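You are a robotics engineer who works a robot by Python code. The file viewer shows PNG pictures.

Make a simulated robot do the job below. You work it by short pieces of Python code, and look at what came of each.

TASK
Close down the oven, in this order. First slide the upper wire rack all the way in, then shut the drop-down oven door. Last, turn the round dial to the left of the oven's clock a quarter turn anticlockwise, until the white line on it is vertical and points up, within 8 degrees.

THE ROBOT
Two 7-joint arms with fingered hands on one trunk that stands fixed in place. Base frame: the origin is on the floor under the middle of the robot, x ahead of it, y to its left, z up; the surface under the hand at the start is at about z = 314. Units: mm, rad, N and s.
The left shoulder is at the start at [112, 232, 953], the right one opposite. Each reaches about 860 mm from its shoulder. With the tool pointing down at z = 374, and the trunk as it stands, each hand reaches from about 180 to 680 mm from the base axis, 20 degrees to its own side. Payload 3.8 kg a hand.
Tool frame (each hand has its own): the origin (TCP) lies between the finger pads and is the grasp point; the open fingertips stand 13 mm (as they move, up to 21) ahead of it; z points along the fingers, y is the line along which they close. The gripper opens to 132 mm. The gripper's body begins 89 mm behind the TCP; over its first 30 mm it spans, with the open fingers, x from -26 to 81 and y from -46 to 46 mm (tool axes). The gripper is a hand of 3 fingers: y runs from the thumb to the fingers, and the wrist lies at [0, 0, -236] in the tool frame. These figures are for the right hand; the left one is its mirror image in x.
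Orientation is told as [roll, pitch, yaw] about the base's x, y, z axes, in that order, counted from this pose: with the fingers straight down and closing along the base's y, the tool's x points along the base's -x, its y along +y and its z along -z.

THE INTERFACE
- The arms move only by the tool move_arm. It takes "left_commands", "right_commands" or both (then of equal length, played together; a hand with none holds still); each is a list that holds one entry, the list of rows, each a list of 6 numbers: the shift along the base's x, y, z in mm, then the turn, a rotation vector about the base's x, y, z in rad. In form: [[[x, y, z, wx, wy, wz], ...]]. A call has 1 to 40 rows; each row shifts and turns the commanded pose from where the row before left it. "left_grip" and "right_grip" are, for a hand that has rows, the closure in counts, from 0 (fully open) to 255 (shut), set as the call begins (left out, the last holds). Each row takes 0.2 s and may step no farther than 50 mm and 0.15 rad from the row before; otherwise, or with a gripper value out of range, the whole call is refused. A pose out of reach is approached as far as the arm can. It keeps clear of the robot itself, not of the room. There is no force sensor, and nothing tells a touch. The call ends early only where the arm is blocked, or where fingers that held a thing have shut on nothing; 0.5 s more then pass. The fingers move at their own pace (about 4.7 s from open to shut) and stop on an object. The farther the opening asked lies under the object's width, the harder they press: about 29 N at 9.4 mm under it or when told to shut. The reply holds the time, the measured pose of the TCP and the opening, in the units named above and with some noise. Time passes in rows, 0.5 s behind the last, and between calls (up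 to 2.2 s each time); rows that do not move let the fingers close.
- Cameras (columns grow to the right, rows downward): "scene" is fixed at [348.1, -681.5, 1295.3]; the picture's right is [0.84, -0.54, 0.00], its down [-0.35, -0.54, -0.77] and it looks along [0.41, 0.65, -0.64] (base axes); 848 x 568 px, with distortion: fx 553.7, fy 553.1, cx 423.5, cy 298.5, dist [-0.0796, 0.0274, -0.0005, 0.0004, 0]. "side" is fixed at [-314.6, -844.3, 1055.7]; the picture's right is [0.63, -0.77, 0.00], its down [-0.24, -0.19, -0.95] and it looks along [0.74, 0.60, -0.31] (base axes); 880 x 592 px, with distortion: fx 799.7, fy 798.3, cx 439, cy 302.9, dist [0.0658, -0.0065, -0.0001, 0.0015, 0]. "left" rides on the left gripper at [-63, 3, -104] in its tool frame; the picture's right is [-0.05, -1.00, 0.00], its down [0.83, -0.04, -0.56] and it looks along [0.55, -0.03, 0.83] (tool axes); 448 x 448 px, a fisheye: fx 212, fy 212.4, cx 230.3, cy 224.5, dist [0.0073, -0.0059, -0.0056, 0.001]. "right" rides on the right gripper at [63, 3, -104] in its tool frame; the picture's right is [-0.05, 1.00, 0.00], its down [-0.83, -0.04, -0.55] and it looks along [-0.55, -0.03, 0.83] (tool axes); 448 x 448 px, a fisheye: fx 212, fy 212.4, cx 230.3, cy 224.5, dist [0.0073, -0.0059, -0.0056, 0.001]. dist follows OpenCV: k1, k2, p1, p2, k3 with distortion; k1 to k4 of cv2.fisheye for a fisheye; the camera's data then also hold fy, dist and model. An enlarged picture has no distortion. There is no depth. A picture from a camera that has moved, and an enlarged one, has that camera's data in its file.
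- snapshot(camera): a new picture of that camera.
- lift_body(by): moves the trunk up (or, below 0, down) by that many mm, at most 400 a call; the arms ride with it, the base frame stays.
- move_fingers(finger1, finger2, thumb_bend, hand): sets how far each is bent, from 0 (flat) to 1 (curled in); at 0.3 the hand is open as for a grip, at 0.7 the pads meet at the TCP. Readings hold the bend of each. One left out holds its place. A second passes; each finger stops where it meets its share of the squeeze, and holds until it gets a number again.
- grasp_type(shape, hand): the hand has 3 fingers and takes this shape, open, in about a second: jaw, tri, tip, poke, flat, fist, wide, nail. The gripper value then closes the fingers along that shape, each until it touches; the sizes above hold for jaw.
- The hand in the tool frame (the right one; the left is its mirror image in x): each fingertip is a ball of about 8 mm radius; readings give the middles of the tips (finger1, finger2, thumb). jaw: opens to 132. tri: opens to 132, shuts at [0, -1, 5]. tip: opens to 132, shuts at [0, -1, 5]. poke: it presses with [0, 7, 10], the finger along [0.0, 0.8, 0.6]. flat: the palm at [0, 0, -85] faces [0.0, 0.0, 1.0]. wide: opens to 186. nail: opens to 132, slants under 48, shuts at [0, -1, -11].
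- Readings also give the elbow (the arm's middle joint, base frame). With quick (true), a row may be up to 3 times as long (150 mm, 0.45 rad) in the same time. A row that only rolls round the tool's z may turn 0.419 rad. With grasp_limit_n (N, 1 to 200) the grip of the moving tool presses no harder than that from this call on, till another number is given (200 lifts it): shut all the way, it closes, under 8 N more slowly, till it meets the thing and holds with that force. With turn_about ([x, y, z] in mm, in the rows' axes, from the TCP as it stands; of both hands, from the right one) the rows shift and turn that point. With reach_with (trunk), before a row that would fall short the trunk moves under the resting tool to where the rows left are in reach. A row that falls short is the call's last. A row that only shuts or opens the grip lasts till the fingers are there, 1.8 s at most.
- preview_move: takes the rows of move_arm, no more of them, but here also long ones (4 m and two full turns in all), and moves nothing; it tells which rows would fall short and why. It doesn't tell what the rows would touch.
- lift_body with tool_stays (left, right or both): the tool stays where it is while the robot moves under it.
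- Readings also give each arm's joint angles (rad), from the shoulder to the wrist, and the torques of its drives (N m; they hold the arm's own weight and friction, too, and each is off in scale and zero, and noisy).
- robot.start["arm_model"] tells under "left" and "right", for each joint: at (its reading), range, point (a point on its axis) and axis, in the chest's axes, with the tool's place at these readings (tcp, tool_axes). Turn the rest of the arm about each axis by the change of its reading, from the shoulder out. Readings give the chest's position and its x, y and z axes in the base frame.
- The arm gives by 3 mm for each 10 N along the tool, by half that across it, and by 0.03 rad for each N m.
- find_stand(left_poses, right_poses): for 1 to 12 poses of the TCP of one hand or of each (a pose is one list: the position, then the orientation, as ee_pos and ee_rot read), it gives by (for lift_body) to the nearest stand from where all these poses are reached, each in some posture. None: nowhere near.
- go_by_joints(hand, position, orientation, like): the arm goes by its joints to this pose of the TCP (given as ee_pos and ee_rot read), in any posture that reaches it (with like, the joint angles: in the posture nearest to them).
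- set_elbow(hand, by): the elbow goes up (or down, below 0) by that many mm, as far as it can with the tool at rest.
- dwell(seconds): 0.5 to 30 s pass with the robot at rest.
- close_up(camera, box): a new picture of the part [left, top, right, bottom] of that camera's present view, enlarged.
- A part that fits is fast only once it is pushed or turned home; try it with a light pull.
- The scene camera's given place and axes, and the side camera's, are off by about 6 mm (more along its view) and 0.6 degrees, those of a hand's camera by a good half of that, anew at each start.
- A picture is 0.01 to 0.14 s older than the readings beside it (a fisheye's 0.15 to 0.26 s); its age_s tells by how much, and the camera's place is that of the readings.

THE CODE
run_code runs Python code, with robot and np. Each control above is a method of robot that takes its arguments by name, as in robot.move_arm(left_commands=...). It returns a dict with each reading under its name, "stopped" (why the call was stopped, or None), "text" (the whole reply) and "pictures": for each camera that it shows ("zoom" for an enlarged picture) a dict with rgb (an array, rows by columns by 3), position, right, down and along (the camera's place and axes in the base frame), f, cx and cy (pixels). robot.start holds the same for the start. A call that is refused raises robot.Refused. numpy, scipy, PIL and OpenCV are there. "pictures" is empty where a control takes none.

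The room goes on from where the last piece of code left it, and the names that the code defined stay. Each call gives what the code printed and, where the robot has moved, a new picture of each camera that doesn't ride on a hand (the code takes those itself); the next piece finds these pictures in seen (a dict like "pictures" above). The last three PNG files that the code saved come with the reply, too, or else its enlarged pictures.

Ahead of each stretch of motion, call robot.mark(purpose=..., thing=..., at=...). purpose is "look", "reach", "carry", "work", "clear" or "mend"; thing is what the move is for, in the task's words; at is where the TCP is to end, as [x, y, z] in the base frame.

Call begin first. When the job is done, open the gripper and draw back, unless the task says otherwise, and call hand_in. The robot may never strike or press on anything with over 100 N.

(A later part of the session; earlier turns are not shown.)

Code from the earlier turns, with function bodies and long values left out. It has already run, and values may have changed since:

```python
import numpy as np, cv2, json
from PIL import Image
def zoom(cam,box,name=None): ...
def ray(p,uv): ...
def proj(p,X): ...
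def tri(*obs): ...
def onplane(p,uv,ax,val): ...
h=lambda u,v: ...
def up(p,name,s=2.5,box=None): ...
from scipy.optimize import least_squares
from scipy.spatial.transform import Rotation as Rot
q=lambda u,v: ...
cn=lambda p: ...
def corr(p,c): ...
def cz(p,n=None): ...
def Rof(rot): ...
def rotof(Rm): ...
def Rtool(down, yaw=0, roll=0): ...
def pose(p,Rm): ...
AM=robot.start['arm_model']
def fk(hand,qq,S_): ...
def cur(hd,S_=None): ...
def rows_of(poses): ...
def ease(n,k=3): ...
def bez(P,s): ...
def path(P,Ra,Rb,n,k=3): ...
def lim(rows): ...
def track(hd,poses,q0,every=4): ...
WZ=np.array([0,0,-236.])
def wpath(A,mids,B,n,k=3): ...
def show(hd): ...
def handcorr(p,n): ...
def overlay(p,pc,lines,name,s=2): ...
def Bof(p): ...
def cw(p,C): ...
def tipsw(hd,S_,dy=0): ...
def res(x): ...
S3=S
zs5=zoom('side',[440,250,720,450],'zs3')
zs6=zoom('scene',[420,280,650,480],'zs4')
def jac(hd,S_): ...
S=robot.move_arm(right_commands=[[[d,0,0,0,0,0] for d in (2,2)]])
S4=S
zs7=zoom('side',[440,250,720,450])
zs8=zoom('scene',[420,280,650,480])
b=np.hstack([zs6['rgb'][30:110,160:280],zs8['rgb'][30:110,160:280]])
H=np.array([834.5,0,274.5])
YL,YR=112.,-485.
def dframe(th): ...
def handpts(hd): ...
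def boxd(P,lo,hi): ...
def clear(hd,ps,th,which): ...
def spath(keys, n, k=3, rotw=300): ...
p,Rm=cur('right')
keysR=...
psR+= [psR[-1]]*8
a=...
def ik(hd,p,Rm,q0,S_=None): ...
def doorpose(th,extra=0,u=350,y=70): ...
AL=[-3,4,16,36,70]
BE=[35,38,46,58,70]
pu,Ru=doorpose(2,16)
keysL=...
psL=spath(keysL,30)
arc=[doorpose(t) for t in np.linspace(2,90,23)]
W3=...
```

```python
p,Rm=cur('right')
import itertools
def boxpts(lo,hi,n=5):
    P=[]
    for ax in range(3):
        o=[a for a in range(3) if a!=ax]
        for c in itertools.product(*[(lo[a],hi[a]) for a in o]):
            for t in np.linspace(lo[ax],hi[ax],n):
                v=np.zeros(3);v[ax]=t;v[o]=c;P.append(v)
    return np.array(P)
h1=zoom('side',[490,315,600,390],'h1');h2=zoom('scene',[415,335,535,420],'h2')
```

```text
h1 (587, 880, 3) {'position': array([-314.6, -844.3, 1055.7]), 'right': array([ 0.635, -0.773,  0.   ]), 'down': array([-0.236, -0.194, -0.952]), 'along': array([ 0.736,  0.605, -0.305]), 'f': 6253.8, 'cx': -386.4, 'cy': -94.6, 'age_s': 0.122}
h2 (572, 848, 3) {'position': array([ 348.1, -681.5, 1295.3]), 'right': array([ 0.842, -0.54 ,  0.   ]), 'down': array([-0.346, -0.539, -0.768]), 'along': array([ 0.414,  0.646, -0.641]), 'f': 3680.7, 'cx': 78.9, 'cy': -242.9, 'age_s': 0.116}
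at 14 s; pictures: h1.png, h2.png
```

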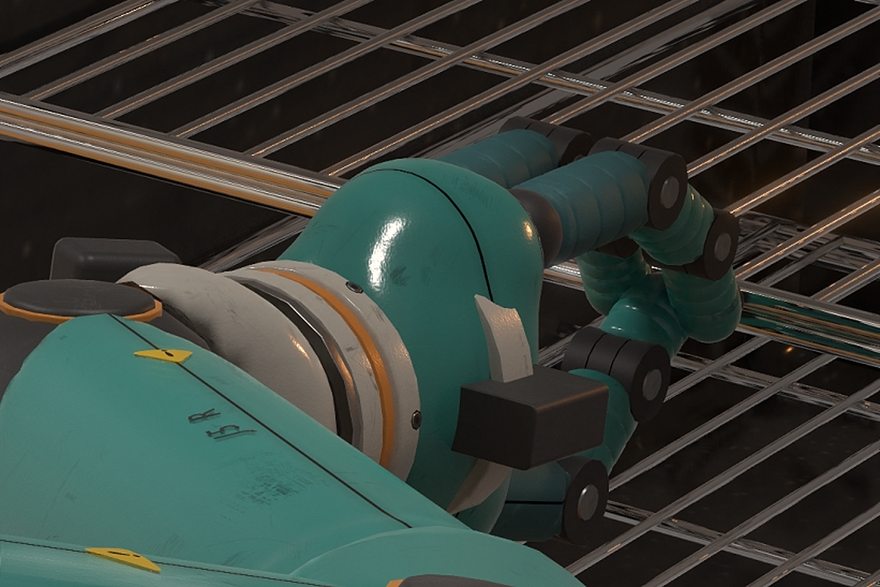

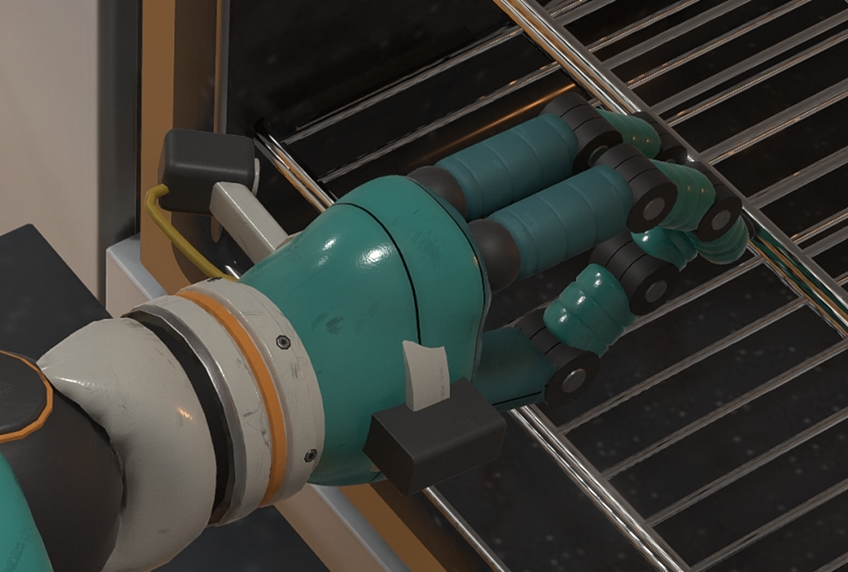

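```python
for n,a,b in [('box rear top',(534,408),(414,458)),('box front top',(608,386),(506,421)),('box front bot',(603,443),(497,456)),('f knuckle',(670,192),(654,209)),('f distal',(722,246),(721,220)),('t knuckle',(588,501),(574,379)),('t distal',(651,385),(656,291))]:
    X,e=tri((cz(h1),a),(cz(h2),b));print(n,((X-p)@Rm).round(1),e)
```

```text
box rear top [ -44.1    8.7 -135.3] [0.1, 0.1]
box front top [ -44.7    8.8 -105.6] [0.1, 0.1]
box front bot [ -45.2   -3.4 -106.1] [0.2, 0.2]
f knuckle [-20.2  37.1 -41.9] [0.1, 0.1]
f distal [-19.2  20.4 -12.3] [0.1, 0.1]
t knuckle [ -9.3 -36.4 -42.1] [0.1, 0.1]
t distal [ -8.3 -13.7 -17.1] [0.0, 0.0]
at 14 s; pictures: none, as the robot has not moved
```

```python
def handpts(hd):
    m=1 if hd=='right' else -1
    P=[(0,-6,4,8),(12,2,4,8),(-12,2,4,8)]+[(x,y,z,r) for x in(12,-12) for y,z,r in((20,-12,9.5),(29,-27,9),(37,-42,11),(35,-57,10),(33,-72,10),(31,-88,10))]+[(0,-16,-16,11),(0,-37,-42,12),(0,-34,-65,12)]
    B=[(0,20,-112,27),(0,0,-112,27),(0,-20,-112,27),(0,0,-150,40),(0,0,-190,40),(0,0,-236,48),(m*68,3,-112,20),(-m*38,3,-110,9),(-m*38,3,-130,9)]
    return np.array(P,float),np.array(B,float)
def doorpose(th,extra=0,u=350,y=-450):
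    s=np.clip((th-2)/88,0,1);al=np.radians(-3+73*s**1.3);be=np.radians(np.interp(s,[0,1],BE))
    eu,ew=dframe(th);d=np.cos(be)*np.array([0,1.,0])-np.sin(be)*eu
    z=np.cos(al)*d-np.sin(al)*ew;x=np.cos(al)*ew+np.sin(al)*d;Rm=np.array([x,np.cross(z,x),z]).T
    w=max(8+12*np.cos(al)+4.5*np.sin(al),22*np.cos(al)-80*np.sin(al))
    return H+[0,y,0]+u*eu+(8.5+w+extra)*ew,Rm
BE=[55,20]
for th in (2,8,15,22,30,45,60,75,85,90):
    ps=doorpose(th);print(th,ps[0].round(0),ps[1][:,2],clear('right',ps,th,0)[:2],clear('right',ps,th,1)[:2])
pu,Ru=doorpose(2,14)
p,Rm=cur('right')
keysR=[(p,Rm),(p+[-95,-25,-3],Rtool(10,0,82)),(np.array([620,-520,450.]),Rtool(14,-8,35)),(np.array([535,-580,290.]),Rtool(10,0,0)),(np.array([518,-545,240.]),Rtool(6,10,0)),(pu,Ru)]
psR=spath(keysR,30)
print(lim(rows_of(psR)))
for a in psR[::2]: print(a[0].round(0),clear('right',a,2,0)[:2],clear('right',a,2,1)[:2])
arc=[doorpose(t) for t in np.linspace(2,90,23)]
print(robot.preview_move(right_commands=[rows_of(psR[::2]+arc)])['text'])
for W3 in (0,3):
    _=track('right',psR+arc,S['right_joint angles'],4)
DIAL=np.array([804,-16.,798.3])
for r0 in (0,45,90):
    Rd=Rtool(0,0,r0)
    pl=path([cur('left')[0],[640,10,780],DIAL+[-45,0,0]],cur('left')[1],Rd,18)+[(DIAL+[5,0,0],Rd)]+[(DIAL+[5,0,0],Rtool(0,0,r0-a)) for a in (30,60,100)]
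    print(r0,robot.preview_move(left_commands=[rows_of(pl)])['text'].split('\n')[0])
W3=0;_=track('left',pl,S['left_joint angles'],4)
```

```text
2 [ 484. -450.  252.] [ 0.816  0.573 -0.081] [-0.0, 14.0] [-3.0, 36.0]
8 [ 484. -450.  292.] [ 0.785  0.607 -0.124] [-0.0, 17.0] [1.0, 40.0]
15 [ 489. -450.  337.] [ 0.751  0.644 -0.146] [-1.0, 18.0] [7.0, 45.0]
22 [ 499. -450.  379.] [ 0.722  0.675 -0.149] [0.0, 20.0] [17.0, 49.0]
30 [ 517. -450.  424.] [ 0.7    0.701 -0.135] [0.0, 22.0] [28.0, 53.0]
45 [ 566. -450.  501.] [ 0.699  0.711 -0.084] [0.0, 26.0] [50.0, 57.0]
60 [ 635. -450.  563.] [ 0.755  0.655 -0.036] [0.0, 30.0] [68.0, 61.0]
75 [ 718. -450.  606.] [ 0.85   0.525 -0.037] [0.0, 33.0] [84.0, 65.0]
85 [ 778. -450.  621.] [ 0.914  0.397 -0.081] [0.0, 35.0] [91.0, 66.0]
90 [ 810. -450.  624.] [ 0.94   0.321 -0.117] [0.0, 36.0] [95.0, 67.0]
(np.float64(35.1), np.float64(0.105))
[ 874. -184.  538.] [187.0, 452.0] [196.0, 328.0]
[ 844. -189.  538.] [186.0, 427.0] [196.0, 311.0]
[ 779. -209.  535.] [182.0, 372.0] [193.0, 280.0]
[ 734. -256.  525.] [173.0, 332.0] [185.0, 259.0]
[ 704. -315.  511.] [161.0, 303.0] [174.0, 242.0]
[ 680. -377.  496.] [148.0, 277.0] [151.0, 226.0]
[ 658. -438.  479.] [134.0, 253.0] [127.0, 209.0]
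[ 635. -495.  461.] [123.0, 237.0] [100.0, 178.0]
[ 606. -538.  437.] [111.0, 217.0] [67.0, 141.0]
[ 582. -564.  400.] [87.0, 179.0] [38.0, 115.0]
[ 560. -581.  354.] [54.0, 143.0] [52.0, 111.0]
[ 538. -582.  298.] [48.0, 116.0] [48.0, 106.0]
[ 520. -557.  245.] [33.0, 96.0] [43.0, 89.0]
[ 510. -510.  238.] [14.0, 63.0] [26.0, 65.0]
[ 493. -467.  238.] [14.0, 29.0] [13.0, 44.0]
[ 483. -450.  238.] [14.0, 14.0] [10.0, 36.0]
every row is in reach
right fingertips at the last pose, as now bent (base frame): [[814.0, -439.0, 621.0], [821.0, -460.0, 629.0], [816.0, -451.0, 623.0]]
0 [ 874. -184.  538.] [ 1.83  1.03 -1.15  1.5  -0.21 -0.89  1.65] 0.0 elbow [ 436. -397.  626.] wrist [ 640. -185.  573.]
4 [ 779. -209.  535.] [ 1.74  1.25 -1.19  1.93 -0.2  -1.1   1.57] 0.0 elbow [ 394. -458.  645.] wrist [ 546. -209.  576.]
8 [ 704. -315.  511.] [ 1.6   1.6  -1.27  2.15 -0.31 -1.05  1.54] 0.0 elbow [ 319. -522.  700.] wrist [ 474. -306.  563.]
12 [ 658. -438.  479.] [ 1.44  1.84 -1.37  2.09 -0.59 -0.92  1.65] 0.0 elbow [ 263. -544.  749.] wrist [ 430. -415.  537.]
16 [ 606. -538.  437.] [ 1.28  1.89 -1.5   1.91 -0.91 -0.96  1.72] 0.0 elbow [ 245. -548.  757.] wrist [ 379. -505.  493.]
20 [ 560. -581.  354.] [ 1.14  1.7  -1.62  1.61 -1.17 -1.13  1.62] 0.0 elbow [ 254. -549.  694.] wrist [ 330. -559.  405.]
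24 [ 520. -557.  245.] [ 1.01  1.27 -1.69  1.   -1.42 -1.38  1.74] 0.0 elbow [ 250. -511.  559.] wrist [ 287. -586.  272.]
28 [ 493. -467.  238.] [ 1.06  1.2  -1.81  0.9  -1.74 -1.53  1.8 ] 0.0 elbow [ 258. -498.  542.] wrist [ 289. -586.  258.]
32 [ 483. -450.  278.] [ 1.14  1.38 -1.87  1.15 -1.86 -1.5   1.78] 0.0 elbow [ 269. -522.  595.] wrist [ 295. -591.  305.]
36 [ 499. -450.  379.] [ 1.33  1.7  -1.89  1.45 -2.07 -1.37  2.06] 0.0 elbow [ 264. -546.  699.] wrist [ 328. -610.  414.]
40 [ 541. -450.  467.] [ 1.47  1.88 -1.81  1.53 -2.21 -1.28  2.49] 0.0 elbow [ 247. -548.  753.] wrist [ 377. -619.  493.]
44 [ 605. -450.  541.] [ 1.6   1.94 -1.68  1.53 -2.23 -1.15  2.92] 0.0 elbow [ 241. -547.  772.] wrist [ 434. -612.  553.]
48 [ 689. -450.  594.] [-0.08  2.29 -0.2   1.52 -1.57 -1.23  3.  ] 20.9 elbow [ 317. -489.  828.] wrist [ 483. -569.  593.]
52 [ 785. -450.  622.] [-0.59  2.08  0.89  1.46 -1.55 -0.5   3.  ] 32.8 elbow [ 291. -520.  782.] wrist [ 551. -506.  636.]
53 [ 810. -450.  624.] [-0.97  2.11  1.39  1.38 -1.56 -0.33  3.  ] 27.6 elbow [ 300. -516.  765.] wrist [ 575. -496.  648.]
0 [ 874. -184.  538.] [ 1.83  1.02 -1.14  1.5  -0.21 -0.89  1.64] 0.0 elbow [ 435. -397.  625.] wrist [ 640. -185.  573.]
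4 [ 779. -209.  535.] [ 1.71  1.24 -1.15  1.93 -0.2  -1.09  1.55] 0.0 elbow [ 392. -458.  639.] wrist [ 546. -209.  576.]
8 [ 704. -315.  511.] [ 1.5   1.59 -1.15  2.14 -0.3  -1.04  1.5 ] 0.0 elbow [ 314. -524.  690.] wrist [ 474. -306.  563.]
12 [ 658. -438.  479.] [ 1.24  1.83 -1.16  2.08 -0.57 -0.91  1.63] 0.0 elbow [ 259. -546.  744.] wrist [ 430. -415.  537.]
16 [ 606. -538.  437.] [ 0.96  1.89 -1.16  1.91 -0.9  -0.95  1.71] 0.0 elbow [ 242. -549.  755.] wrist [ 379. -505.  493.]
20 [ 560. -581.  354.] [ 0.77  1.69 -1.16  1.6  -1.21 -1.04  1.58] 0.0 elbow [ 229. -555.  687.] wrist [ 330. -559.  405.]
24 [ 520. -557.  245.] [ 0.75  1.25 -1.17  1.   -1.72 -1.2   1.74] 0.0 elbow [ 207. -519.  552.] wrist [ 287. -586.  272.]
28 [ 493. -467.  238.] [ 0.77  1.18 -1.16  0.9  -2.15 -1.33  1.88] 0.0 elbow [ 208. -508.  535.] wrist [ 289. -586.  258.]
32 [ 483. -450.  278.] [ 0.72  1.36 -1.14  1.14 -2.22 -1.28  1.89] 0.0 elbow [ 208. -535.  586.] wrist [ 295. -591.  305.]
36 [ 499. -450.  379.] [ 0.73  1.69 -1.13  1.45 -2.21 -1.24  2.14] 0.0 elbow [ 226. -556.  690.] wrist [ 328. -610.  414.]
40 [ 541. -450.  467.] [ 0.83  1.87 -1.12  1.53 -2.21 -1.25  2.51] 0.0 elbow [ 237. -551.  749.] wrist [ 377. -619.  493.]
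44 [ 605. -450.  541.] [ 1.02  1.94 -1.11  1.53 -2.19 -1.15  2.92] 0.0 elbow [ 242. -546.  772.] wrist [ 434. -612.  553.]
48 [ 689. -450.  594.] [-0.08  2.3  -0.2   1.52 -1.57 -1.23  3.  ] 20.9 elbow [ 317. -489.  828.] wrist [ 483. -569.  593.]
52 [ 785. -450.  622.] [-0.52  2.09  0.8   1.46 -1.53 -0.51  3.  ] 32.8 elbow [ 292. -518.  785.] wrist [ 551. -506.  636.]
53 [ 810. -450.  624.] [-0.85  2.12  1.24  1.38 -1.52 -0.36  3.  ] 27.7 elbow [ 302. -514.  771.] wrist [ 575. -496.  648.]
0 every row is in reach
45 every row is in reach
90 left hand would fall short: row 3, 4, 5, 6, 7, 8, 9, 10 (row 3: joint 1, 6 at its end (1 is at the shoulder); short by 9.0 mm and 0.07 rad; another posture of the arm reaches the last pose; with reach_with the robot looks for a place from which the rows are in reach)
0 [466.  75. 813.] [ 2.91  1.01 -1.15  1.69 -0.94  2.01 -0.06] 0.0 elbow [427. 336. 907.] wrist [ 466.   75. 1049.]
4 [516.  57. 804.] [ 2.97  0.89 -1.29  1.67 -1.21  2.01 -0.34] 9.6 elbow [430. 297. 922.] wrist [ 462.   18. 1024.]
8 [592.  31. 795.] [ 2.97  0.74 -1.41  1.68 -1.66  2.01 -0.72] 0.9 elbow [439. 249. 921.] wrist [453. -46. 970.]
12 [668.   7. 792.] [ 2.96  0.71 -1.62  1.78 -2.11  1.81 -0.99] 0.0 elbow [443. 239. 914.] wrist [463. -58. 889.]
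16 [744. -13. 796.] [ 2.93  0.75 -1.87  1.81 -2.6   1.5  -1.16] 0.0 elbow [451. 253. 900.] wrist [508. -27. 811.]
20 [809. -16. 798.] [ 2.77  0.76 -1.77  1.6  -2.8   1.32 -0.81] 0.0 elbow [472. 260. 854.] wrist [573. -16. 798.]
22 [809. -16. 798.] [ 2.67  0.77 -1.63  1.6  -2.86  1.35  0.31] 0.0 elbow [480. 267. 829.] wrist [573. -16. 798.]
at 14 s; pictures: scene, side
```

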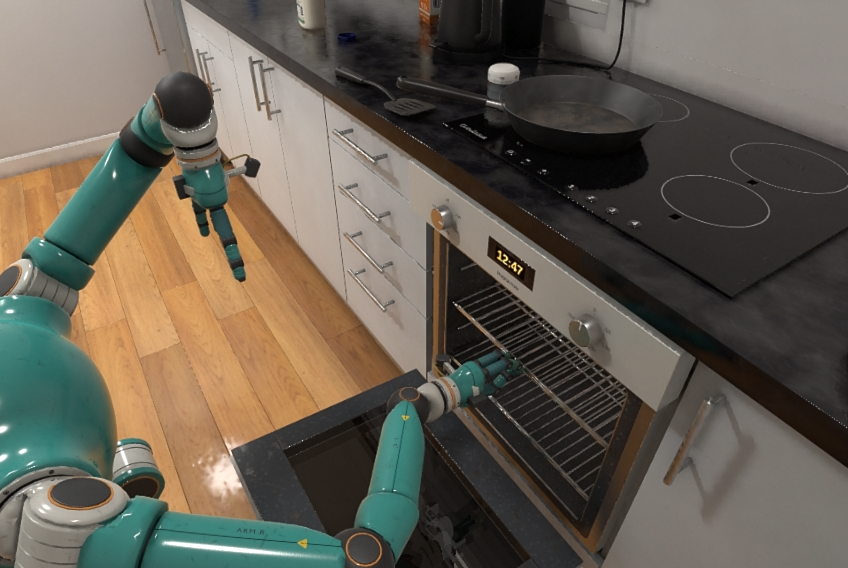

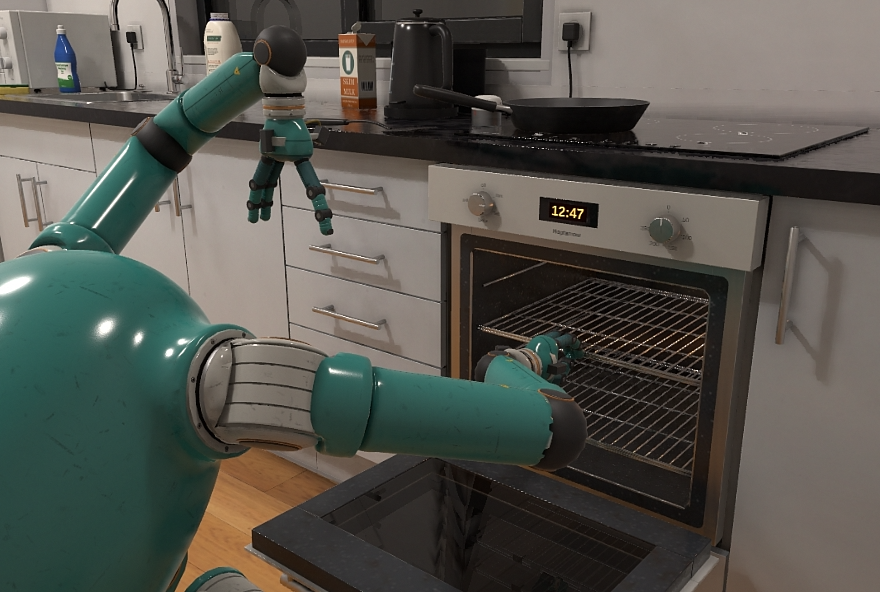

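```python
def doorpose(th,extra=0,u=345,y=-450):
    s=np.clip((th-2)/88,0,1);al=np.radians(-2+80*s**1.15);be=np.radians(np.interp(s,[0,1],BE))
    eu,ew=dframe(th);d=np.cos(be)*np.array([0,1.,0])-np.sin(be)*eu
    z=np.cos(al)*d-np.sin(al)*ew;x=np.cos(al)*ew+np.sin(al)*d;Rm=np.array([x,np.cross(z,x),z]).T
    w=max(8+12*np.cos(al)+4.5*np.sin(al),22*np.cos(al)-80*np.sin(al))
    return H+[0,y,0]+u*eu+(8.5+w+extra)*ew,Rm
BE=[54,52]
for th in (2,8,15,22,30,45,60,75,85,90):
    ps=doorpose(th);print(th,ps[0].round(0),ps[1][:,2],clear('right',ps,th,0)[:2],clear('right',ps,th,1)[:2])
pu,Ru=doorpose(2,15)
p,Rm=cur('right')
keysR=[(p,Rm),(p+[-95,-25,-3],Rtool(10,0,82)),(np.array([620,-530,455.]),Rtool(14,-8,35)),(np.array([537,-580,290.]),Rtool(10,0,0)),(np.array([520,-545,240.]),Rtool(6,10,0)),(pu,Ru)]
psR=spath(keysR,28)
print(lim(rows_of(psR)),[min(clear('right',a,2,0)[:2]+clear('right',a,2,1)[:2]) for a in psR])
arc=[doorpose(t) for t in np.linspace(2,90,23)]
print(robot.preview_move(right_commands=[rows_of(psR[::2]+arc)])['text'])
W3=0;_=track('right',psR+arc,S['right_joint angles'],4)
```

```text
2 [ 489. -450.  253.] [ 0.807  0.587 -0.063] [-0.0, 19.0] [-2.0, 38.0]
8 [ 489. -450.  294.] [ 0.803  0.589 -0.084] [-2.0, 19.0] [1.0, 38.0]
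15 [ 494. -450.  336.] [ 0.804  0.588 -0.092] [0.0, 19.0] [10.0, 38.0]
22 [ 504. -450.  377.] [ 0.809  0.58  -0.092] [0.0, 19.0] [20.0, 37.0]
30 [ 521. -450.  422.] [ 0.822  0.563 -0.09 ] [0.0, 19.0] [30.0, 35.0]
45 [ 570. -450.  498.] [ 0.859  0.504 -0.087] [0.0, 20.0] [49.0, 34.0]
60 [ 638. -450.  559.] [ 0.907  0.409 -0.096] [0.0, 22.0] [70.0, 39.0]
75 [ 720. -450.  601.] [ 0.952  0.282 -0.123] [0.0, 28.0] [90.0, 50.0]
85 [ 780. -450.  616.] [ 0.972  0.182 -0.149] [0.0, 34.0] [96.0, 58.0]
90 [ 811. -450.  620.] [ 0.978  0.128 -0.164] [0.0, 37.0] [97.0, 63.0]
(np.float64(37.5), np.float64(0.116)) [187.0, 187.0, 186.0, 184.0, 181.0, 176.0, 171.0, 165.0, 159.0, 152.0, 146.0, 134.0, 121.0, 107.0, 91.0, 71.0, 53.0, 43.0, 46.0, 52.0, 49.0, 45.0, 34.0, 24.0, 15.0, 15.0, 15.0, 13.0, 12.0]
every row is in reach
right fingertips at the last pose, as now bent (base frame): [[817.0, -443.0, 611.0], [821.0, -458.0, 630.0], [817.0, -453.0, 620.0]]
0 [ 874. -184.  538.] [ 1.83  1.03 -1.15  1.5  -0.21 -0.89  1.65] 0.0 elbow [ 436. -397.  626.] wrist [ 640. -185.  573.]
4 [ 772. -213.  534.] [ 1.73  1.27 -1.19  1.95 -0.2  -1.11  1.57] 0.0 elbow [ 390. -462.  648.] wrist [ 539. -213.  576.]
8 [ 698. -336.  509.] [ 1.58  1.65 -1.28  2.15 -0.34 -1.02  1.56] 0.0 elbow [ 307. -529.  710.] wrist [ 468. -325.  562.]
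12 [ 649. -471.  476.] [ 1.41  1.89 -1.4   2.04 -0.67 -0.88  1.71] 0.0 elbow [ 253. -546.  760.] wrist [ 422. -446.  534.]
16 [ 592. -561.  421.] [ 1.24  1.87 -1.54  1.83 -1.01 -0.99  1.72] 0.0 elbow [ 245. -549.  750.] wrist [ 364. -530.  476.]
20 [ 545. -584.  314.] [ 1.09  1.57 -1.65  1.42 -1.25 -1.21  1.6 ] 0.0 elbow [ 256. -543.  652.] wrist [ 314. -575.  360.]
24 [ 514. -514.  237.] [ 1.03  1.21 -1.75  0.89 -1.57 -1.46  1.8 ] 0.0 elbow [ 254. -500.  542.] wrist [ 290. -587.  258.]
28 [ 488. -450.  238.] [ 1.08  1.17 -1.84  0.83 -1.81 -1.58  1.84] 0.0 elbow [ 261. -491.  533.] wrist [ 297. -589.  253.]
32 [ 493. -450.  330.] [ 1.21  1.53 -1.87  1.35 -1.88 -1.46  1.83] 0.0 elbow [ 269. -537.  644.] wrist [ 303. -589.  351.]
36 [ 521. -450.  422.] [ 1.34  1.81 -1.83  1.64 -1.92 -1.3   2.02] 0.0 elbow [ 251. -549.  730.] wrist [ 327. -583.  443.]
40 [ 574. -450.  503.] [ 1.46  2.   -1.71  1.8  -1.89 -1.06  2.26] 0.0 elbow [ 226. -547.  785.] wrist [ 370. -568.  523.]
44 [ 648. -450.  566.] [ 1.59  2.05 -1.54  1.84 -1.76 -0.74  2.41] 0.0 elbow [ 219. -545.  800.] wrist [ 432. -543.  589.]
48 [ 738. -450.  607.] [ 1.74  1.93 -1.39  1.74 -1.45 -0.39  2.27] 0.0 elbow [ 250. -543.  780.] wrist [ 511. -510.  637.]
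51 [ 811. -450.  620.] [ 2.    1.75 -1.49  1.57 -0.78 -0.24  1.65] 0.1 elbow [ 303. -528.  760.] wrist [ 580. -480.  658.]
at 14 s; pictures: scene, side
```

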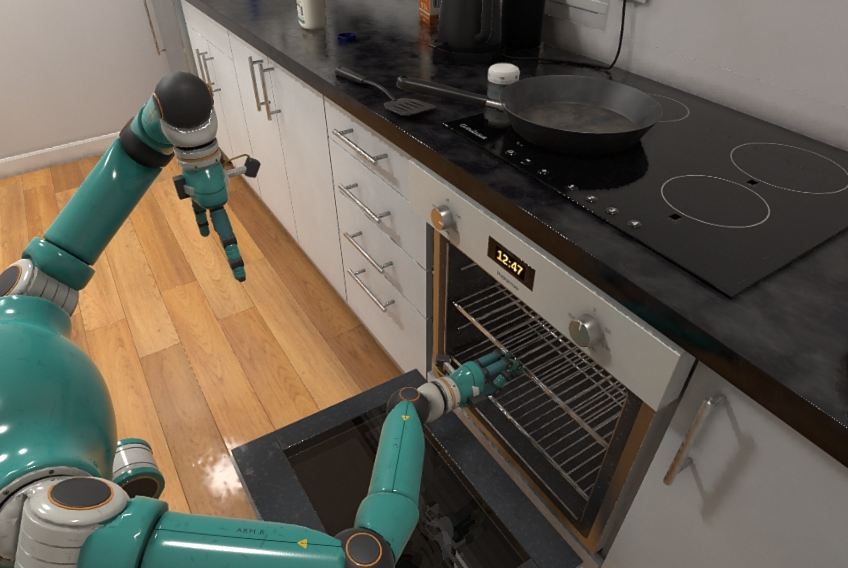

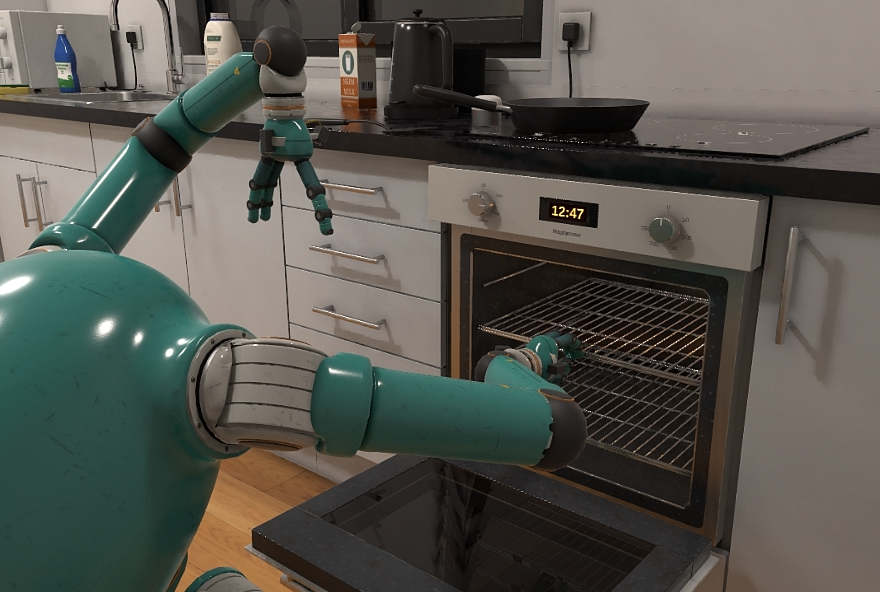

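```python
cmdR=(np.array([878.,-184,540]),Rtool(8,0,90))
back=(np.array([790.,-204,536]),Rtool(10,0,84))
robot.mark(purpose='clear',thing='upper wire rack',at=list(back[0]))
S=robot.move_arm(right_commands=[rows_of(path([cmdR[0],[830,-184,540],back[0]],cmdR[1],back[1],4,2))])
print(S['stopped'],S['right_ee_pos'])
if not S['stopped']:
    pre=(np.array([520,-540,238.]),Rtool(6,11,0))
    psR=spath([back,keysR[2],keysR[3],pre],21)
    print(lim(rows_of(psR)),[min(clear('right',a,2,0)[:2]+clear('right',a,2,1)[:2]) for a in psR])
    pv=robot.preview_move(right_commands=[rows_of(psR)])['text'];print(pv)
    if pv.startswith('every'):
        robot.mark(purpose='reach',thing='oven door',at=[float(a) for a in pu.round(0)])
        S=robot.move_arm(right_commands=[rows_of(psR)]);show('right');cmdR=pre
        PR3=robot.snapshot(camera='right')['pictures']['right']
        def doorlines(th):
            eu,ew=dframe(th);f=lambda u,y,w:H+[0,y,0]+u*eu+w*ew
            return [np.linspace(f(0,YR,8.5),f(475,YR,8.5),25),np.linspace(f(0,YL,8.5),f(475,YL,8.5),25),np.linspace(f(475,YR,8.5),f(475,YL,8.5),25),np.linspace(f(445,-431,54),f(445,58,54),20)]
        def overlay(p,pc,lines,name,s=2):
            im=cv2.resize(p['rgb'],None,fx=s,fy=s,interpolation=cv2.INTER_CUBIC)
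            for ln in lines:
                ln=np.array(ln);ln=ln[(ln-pc['position'])@pc['along']>10]
                if len(ln)==0: continue
                for u in proj(pc,ln):
                    if np.abs(u).max()<1e4: cv2.circle(im,tuple(int(round(a)) for a in (u+.5)*s-.5),2,(255,0,0),-1)
            Image.fromarray(im).save(name+'.png')
        overlay(PR3,handcorr(PR3,'right'),doorlines(2),'o1')
```

```text
None [790.5, -205.1, 535.4]
(np.float64(39.9), np.float64(0.117)) [183.0, 182.0, 180.0, 176.0, 171.0, 166.0, 159.0, 152.0, 144.0, 129.0, 112.0, 95.0, 76.0, 56.0, 45.0, 48.0, 55.0, 50.0, 43.0, 30.0, 25.0, 25.0]
every row is in reach
right fingertips at the last pose, as now bent (base frame): [[523.0, -540.0, 226.0], [525.0, -540.0, 250.0], [524.0, -543.0, 238.0]]
stopped None
right ee_pos [520.0, -539.2, 237.1]
right ee_rot [0.035, -1.464, 0.154]
right grip_width 0.0
right bend [0.72, 0.72, 0.71]
right fingertips [[12.0, 2.5, 4.9], [-12.2, 2.9, 4.8], [0.2, -6.2, 2.7]]
right joint angles [0.986, 1.239, -1.639, 0.956, -1.511, -1.381, 1.759]
right joint torques [2.52, 18.17, 1.2, -1.73, 0.14, -0.8, 0.11]
right elbow [247.2, -506.9, 548.9]
[127.1, 0.6, 730.6] ["right joints allow a turn about the tool's z of: [1.222, -4.712]", 'trunk travel left (down, up): [-30.0, 451.0]']
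at 20 s; pictures: scene, side, o1.png
```

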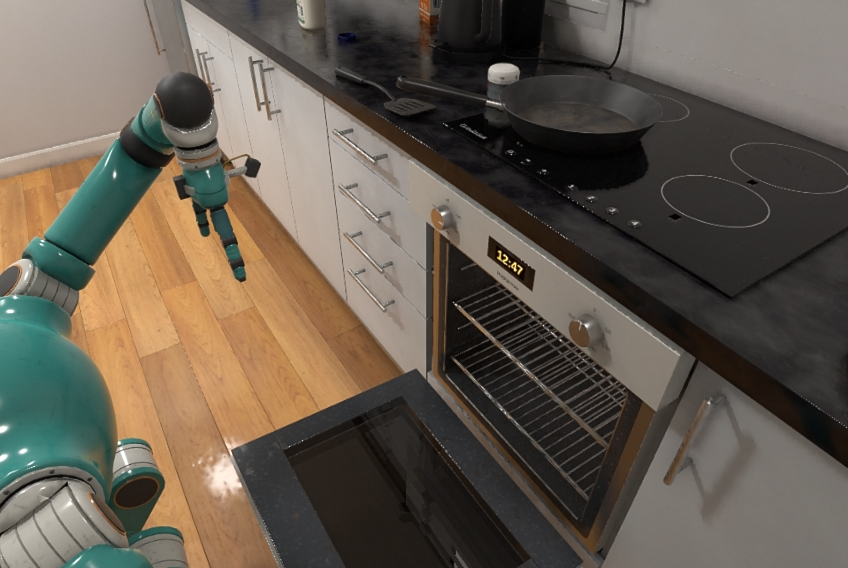

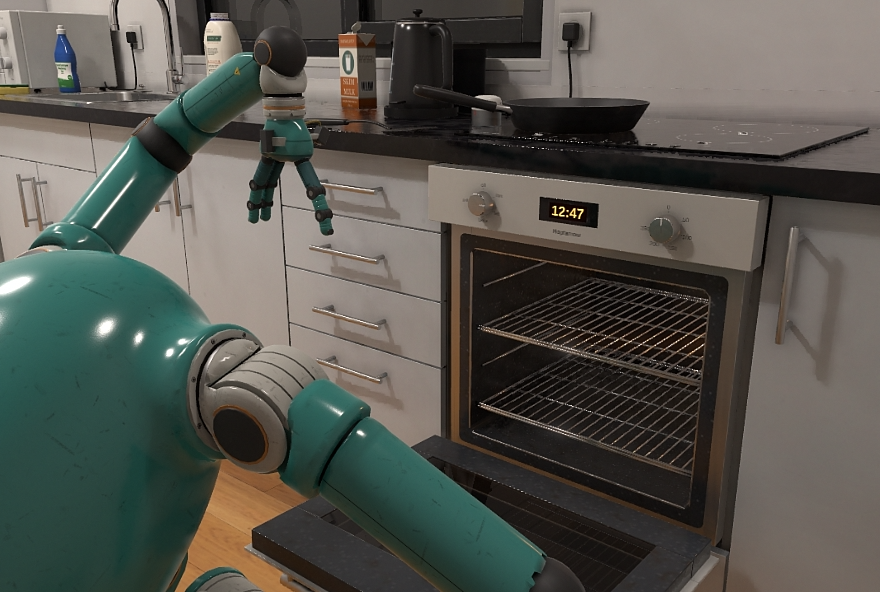

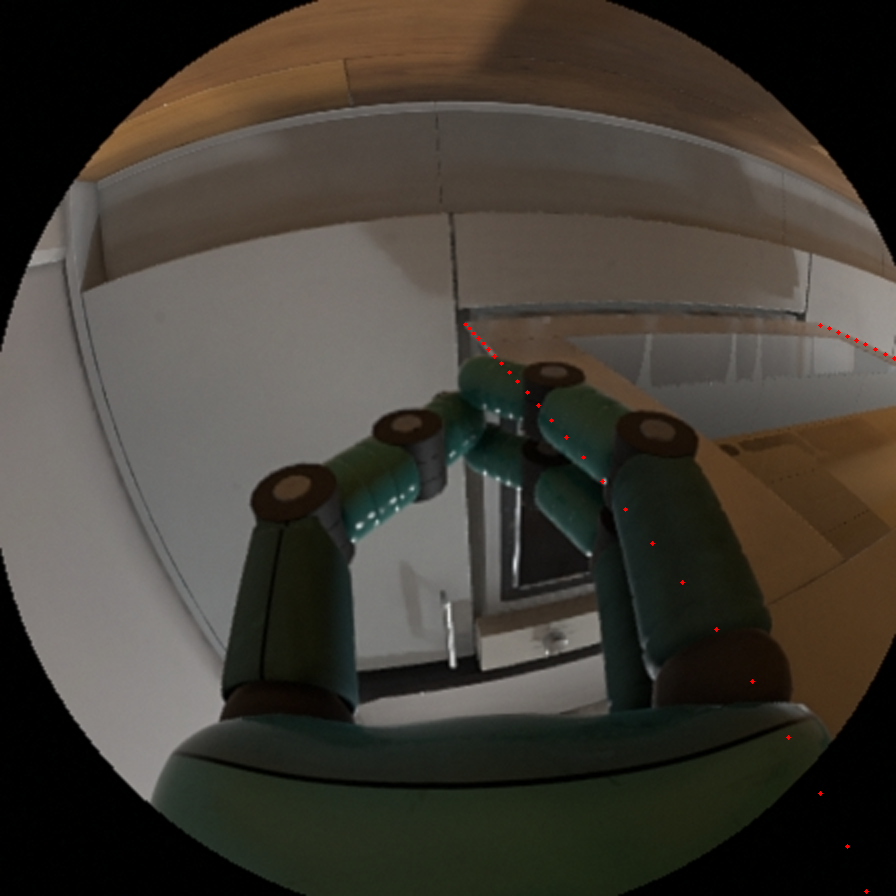

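```python
wc=onplane(handcorr(PR3,'right'),h(843,561),1,-415);print('window corner',wc)
if abs(wc[2]-279)<8:
    psA=wpath(cmdR,[],(pu,Ru),6,2)
    print(lim(rows_of(psA)),[min(clear('right',a,2,0)[:2]+clear('right',a,2,1)[:2]) for a in psA])
    S=robot.move_arm(right_commands=[rows_of(psA)]);show('right');cmdR=psA[-1];S5=S
    if not S['stopped'] and np.linalg.norm(cur('right')[0]-pu)<4:
        psB=[cmdR,doorpose(2,7),doorpose(2,0)]+[doorpose(t) for t in (3.3,5,7.3,10,13,16,19,22,24.5,26)]
        robot.mark(purpose='work',thing='oven door',at=[float(a) for a in doorpose(90)[0].round(0)])
        S=robot.move_arm(right_commands=[rows_of(psB)]);show('right');cmdR=psB[-1];print(cmdR[0],rotof(cmdR[1]));S6=S
    PR4=robot.snapshot(camera='right')['pictures']['right']
    overlay(PR4,handcorr(PR4,'right'),doorlines(26),'o1')
    sd=robot.snapshot(camera='side')['pictures']['side'];overlay(sd,cz(sd),doorlines(26),'o2',1)
```

```text
window corner [ 459.  -415.   279.1]
(np.float64(22.0), np.float64(0.1)) [25.0, 21.0, 15.0, 14.0, 14.0, 13.0, 12.0]
stopped None
right ee_pos [489.4, -451.3, 237.6]
right ee_rot [0.346, -1.501, 0.279]
right grip_width 0.0
right bend [0.72, 0.72, 0.71]
right fingertips [[12.0, 2.5, 4.9], [-12.2, 2.9, 4.8], [0.2, -6.2, 2.7]]
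right joint angles [1.059, 1.178, -1.792, 0.843, -1.836, -1.564, 1.84]
right joint torques [3.26, 18.47, 0.76, -1.72, 0.21, -0.73, 0.04]
right elbow [261.0, -496.7, 529.4]
[126.3, -0.5, 729.4] ["right joints allow a turn about the tool's z of: [1.047, -4.887]", 'trunk travel left (down, up): [-30.0, 451.0]']
stopped None
right ee_pos [509.2, -448.6, 391.8]
right ee_rot [1.169, -1.276, -0.57]
right grip_width 0.0
right bend [0.72, 0.72, 0.71]
right fingertips [[12.0, 2.5, 4.9], [-11.8, 1.3, 4.7], [0.2, -6.2, 2.7]]
right joint angles [1.225, 1.754, -1.763, 1.595, -1.93, -1.318, 1.967]
right joint torques [7.97, 27.7, 9.27, -1.34, 1.1, -4.53, 0.07]
right elbow [253.8, -551.8, 709.5]
[127.8, -0.0, 728.6] ["right joints allow a turn about the tool's z of: [1.047, -4.887]", 'trunk travel left (down, up): [-30.0, 451.0]']
[ 511.583 -450.     399.426] [ 1.233 -1.291 -0.633]
at 24 s; pictures: scene, side, o1.png, o2.png
```

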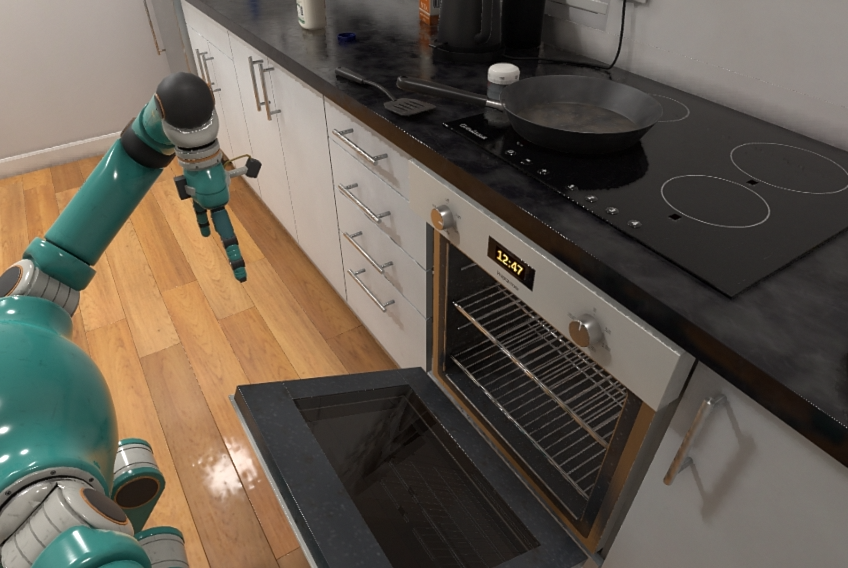

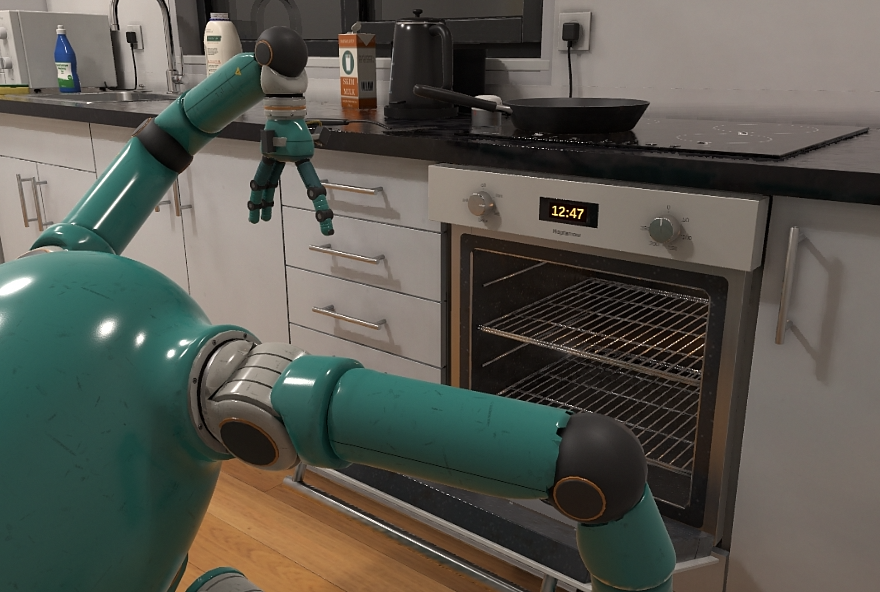

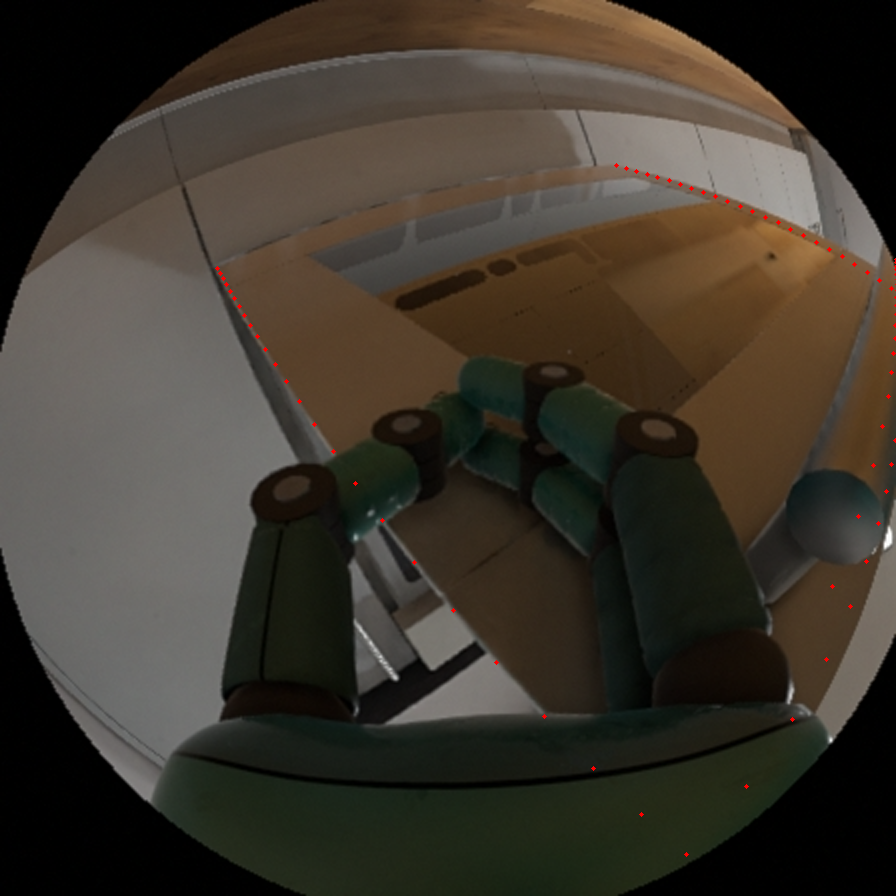

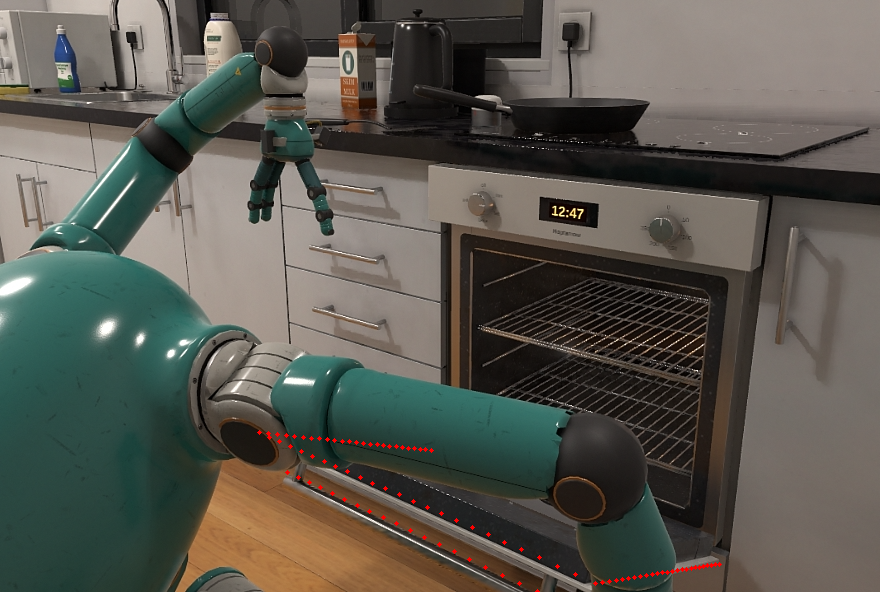

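```python
ths=[28,31,35,39,43,47,51,55,59,63,67,71,74.5,77.5,80,82.3,84.3,86,87.3,88.3]
psC=[cmdR]+[doorpose(t) for t in ths]
pv=robot.preview_move(right_commands=[rows_of(psC)])['text'];print(pv,lim(rows_of(psC)))
if pv.startswith('every'):
    robot.mark(purpose='work',thing='oven door',at=[float(a) for a in doorpose(90)[0].round(0)])
    S=robot.move_arm(right_commands=[rows_of(psC)]);show('right');cmdR=psC[-1];print(cmdR[0],rotof(cmdR[1]));S7=S
    PR5=robot.snapshot(camera='right')['pictures']['right']
    overlay(PR5,handcorr(PR5,'right'),doorlines(88),'o1')
    d1=zoom('side',[660,220,810,320],'d1');d2=zoom('scene',[560,340,720,450],'d2')
```

```text
every row is in reach
right fingertips at the last pose, as now bent (base frame): [[803.0, -440.0, 611.0], [808.0, -456.0, 629.0], [804.0, -455.0, 615.0]] (np.float64(24.7), np.float64(0.045))
stopped None
right ee_pos [800.9, -449.2, 619.9]
right ee_rot [1.314, -0.881, -1.22]
right grip_width 0.0
right bend [0.72, 0.72, 0.71]
right fingertips [[12.2, 2.5, 4.8], [-11.7, 1.5, 4.7], [-0.3, -7.0, 2.9]]
right joint angles [1.815, 1.782, -1.299, 1.6, -0.834, -0.222, 1.688]
right joint torques [8.13, 13.47, 7.75, -0.75, 0.02, -0.71, 0.08]
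right elbow [292.1, -533.1, 755.6]
[127.1, -0.6, 730.8] ["right joints allow a turn about the tool's z of: [6.283, -5.061]", 'trunk travel left (down, up): [-30.0, 451.0]']
[ 800.548 -450.     618.644] [ 1.318 -0.883 -1.225]
d1 (587, 880, 3) {'position': array([-314.6, -844.3, 1055.7]), 'right': array([ 0.635, -0.773,  0.   ]), 'down': array([-0.236, -0.194, -0.952]), 'along': array([ 0.736,  0.605, -0.305]), 'f': 4713.7, 'cx': -1283.5, 'cy': 486.2, 'age_s': 0.126}
d2 (572, 848, 3) {'position': array([ 348.1, -681.5, 1295.3]), 'right': array([ 0.842, -0.54 ,  0.   ]), 'down': array([-0.346, -0.539, -0.768]), 'along': array([ 0.414,  0.646, -0.641]), 'f': 2774.9, 'cx': -682.7, 'cy': -209.4, 'age_s': 0.12}
at 29 s; pictures: scene, side, o1.png, d1.png, d2.png
```

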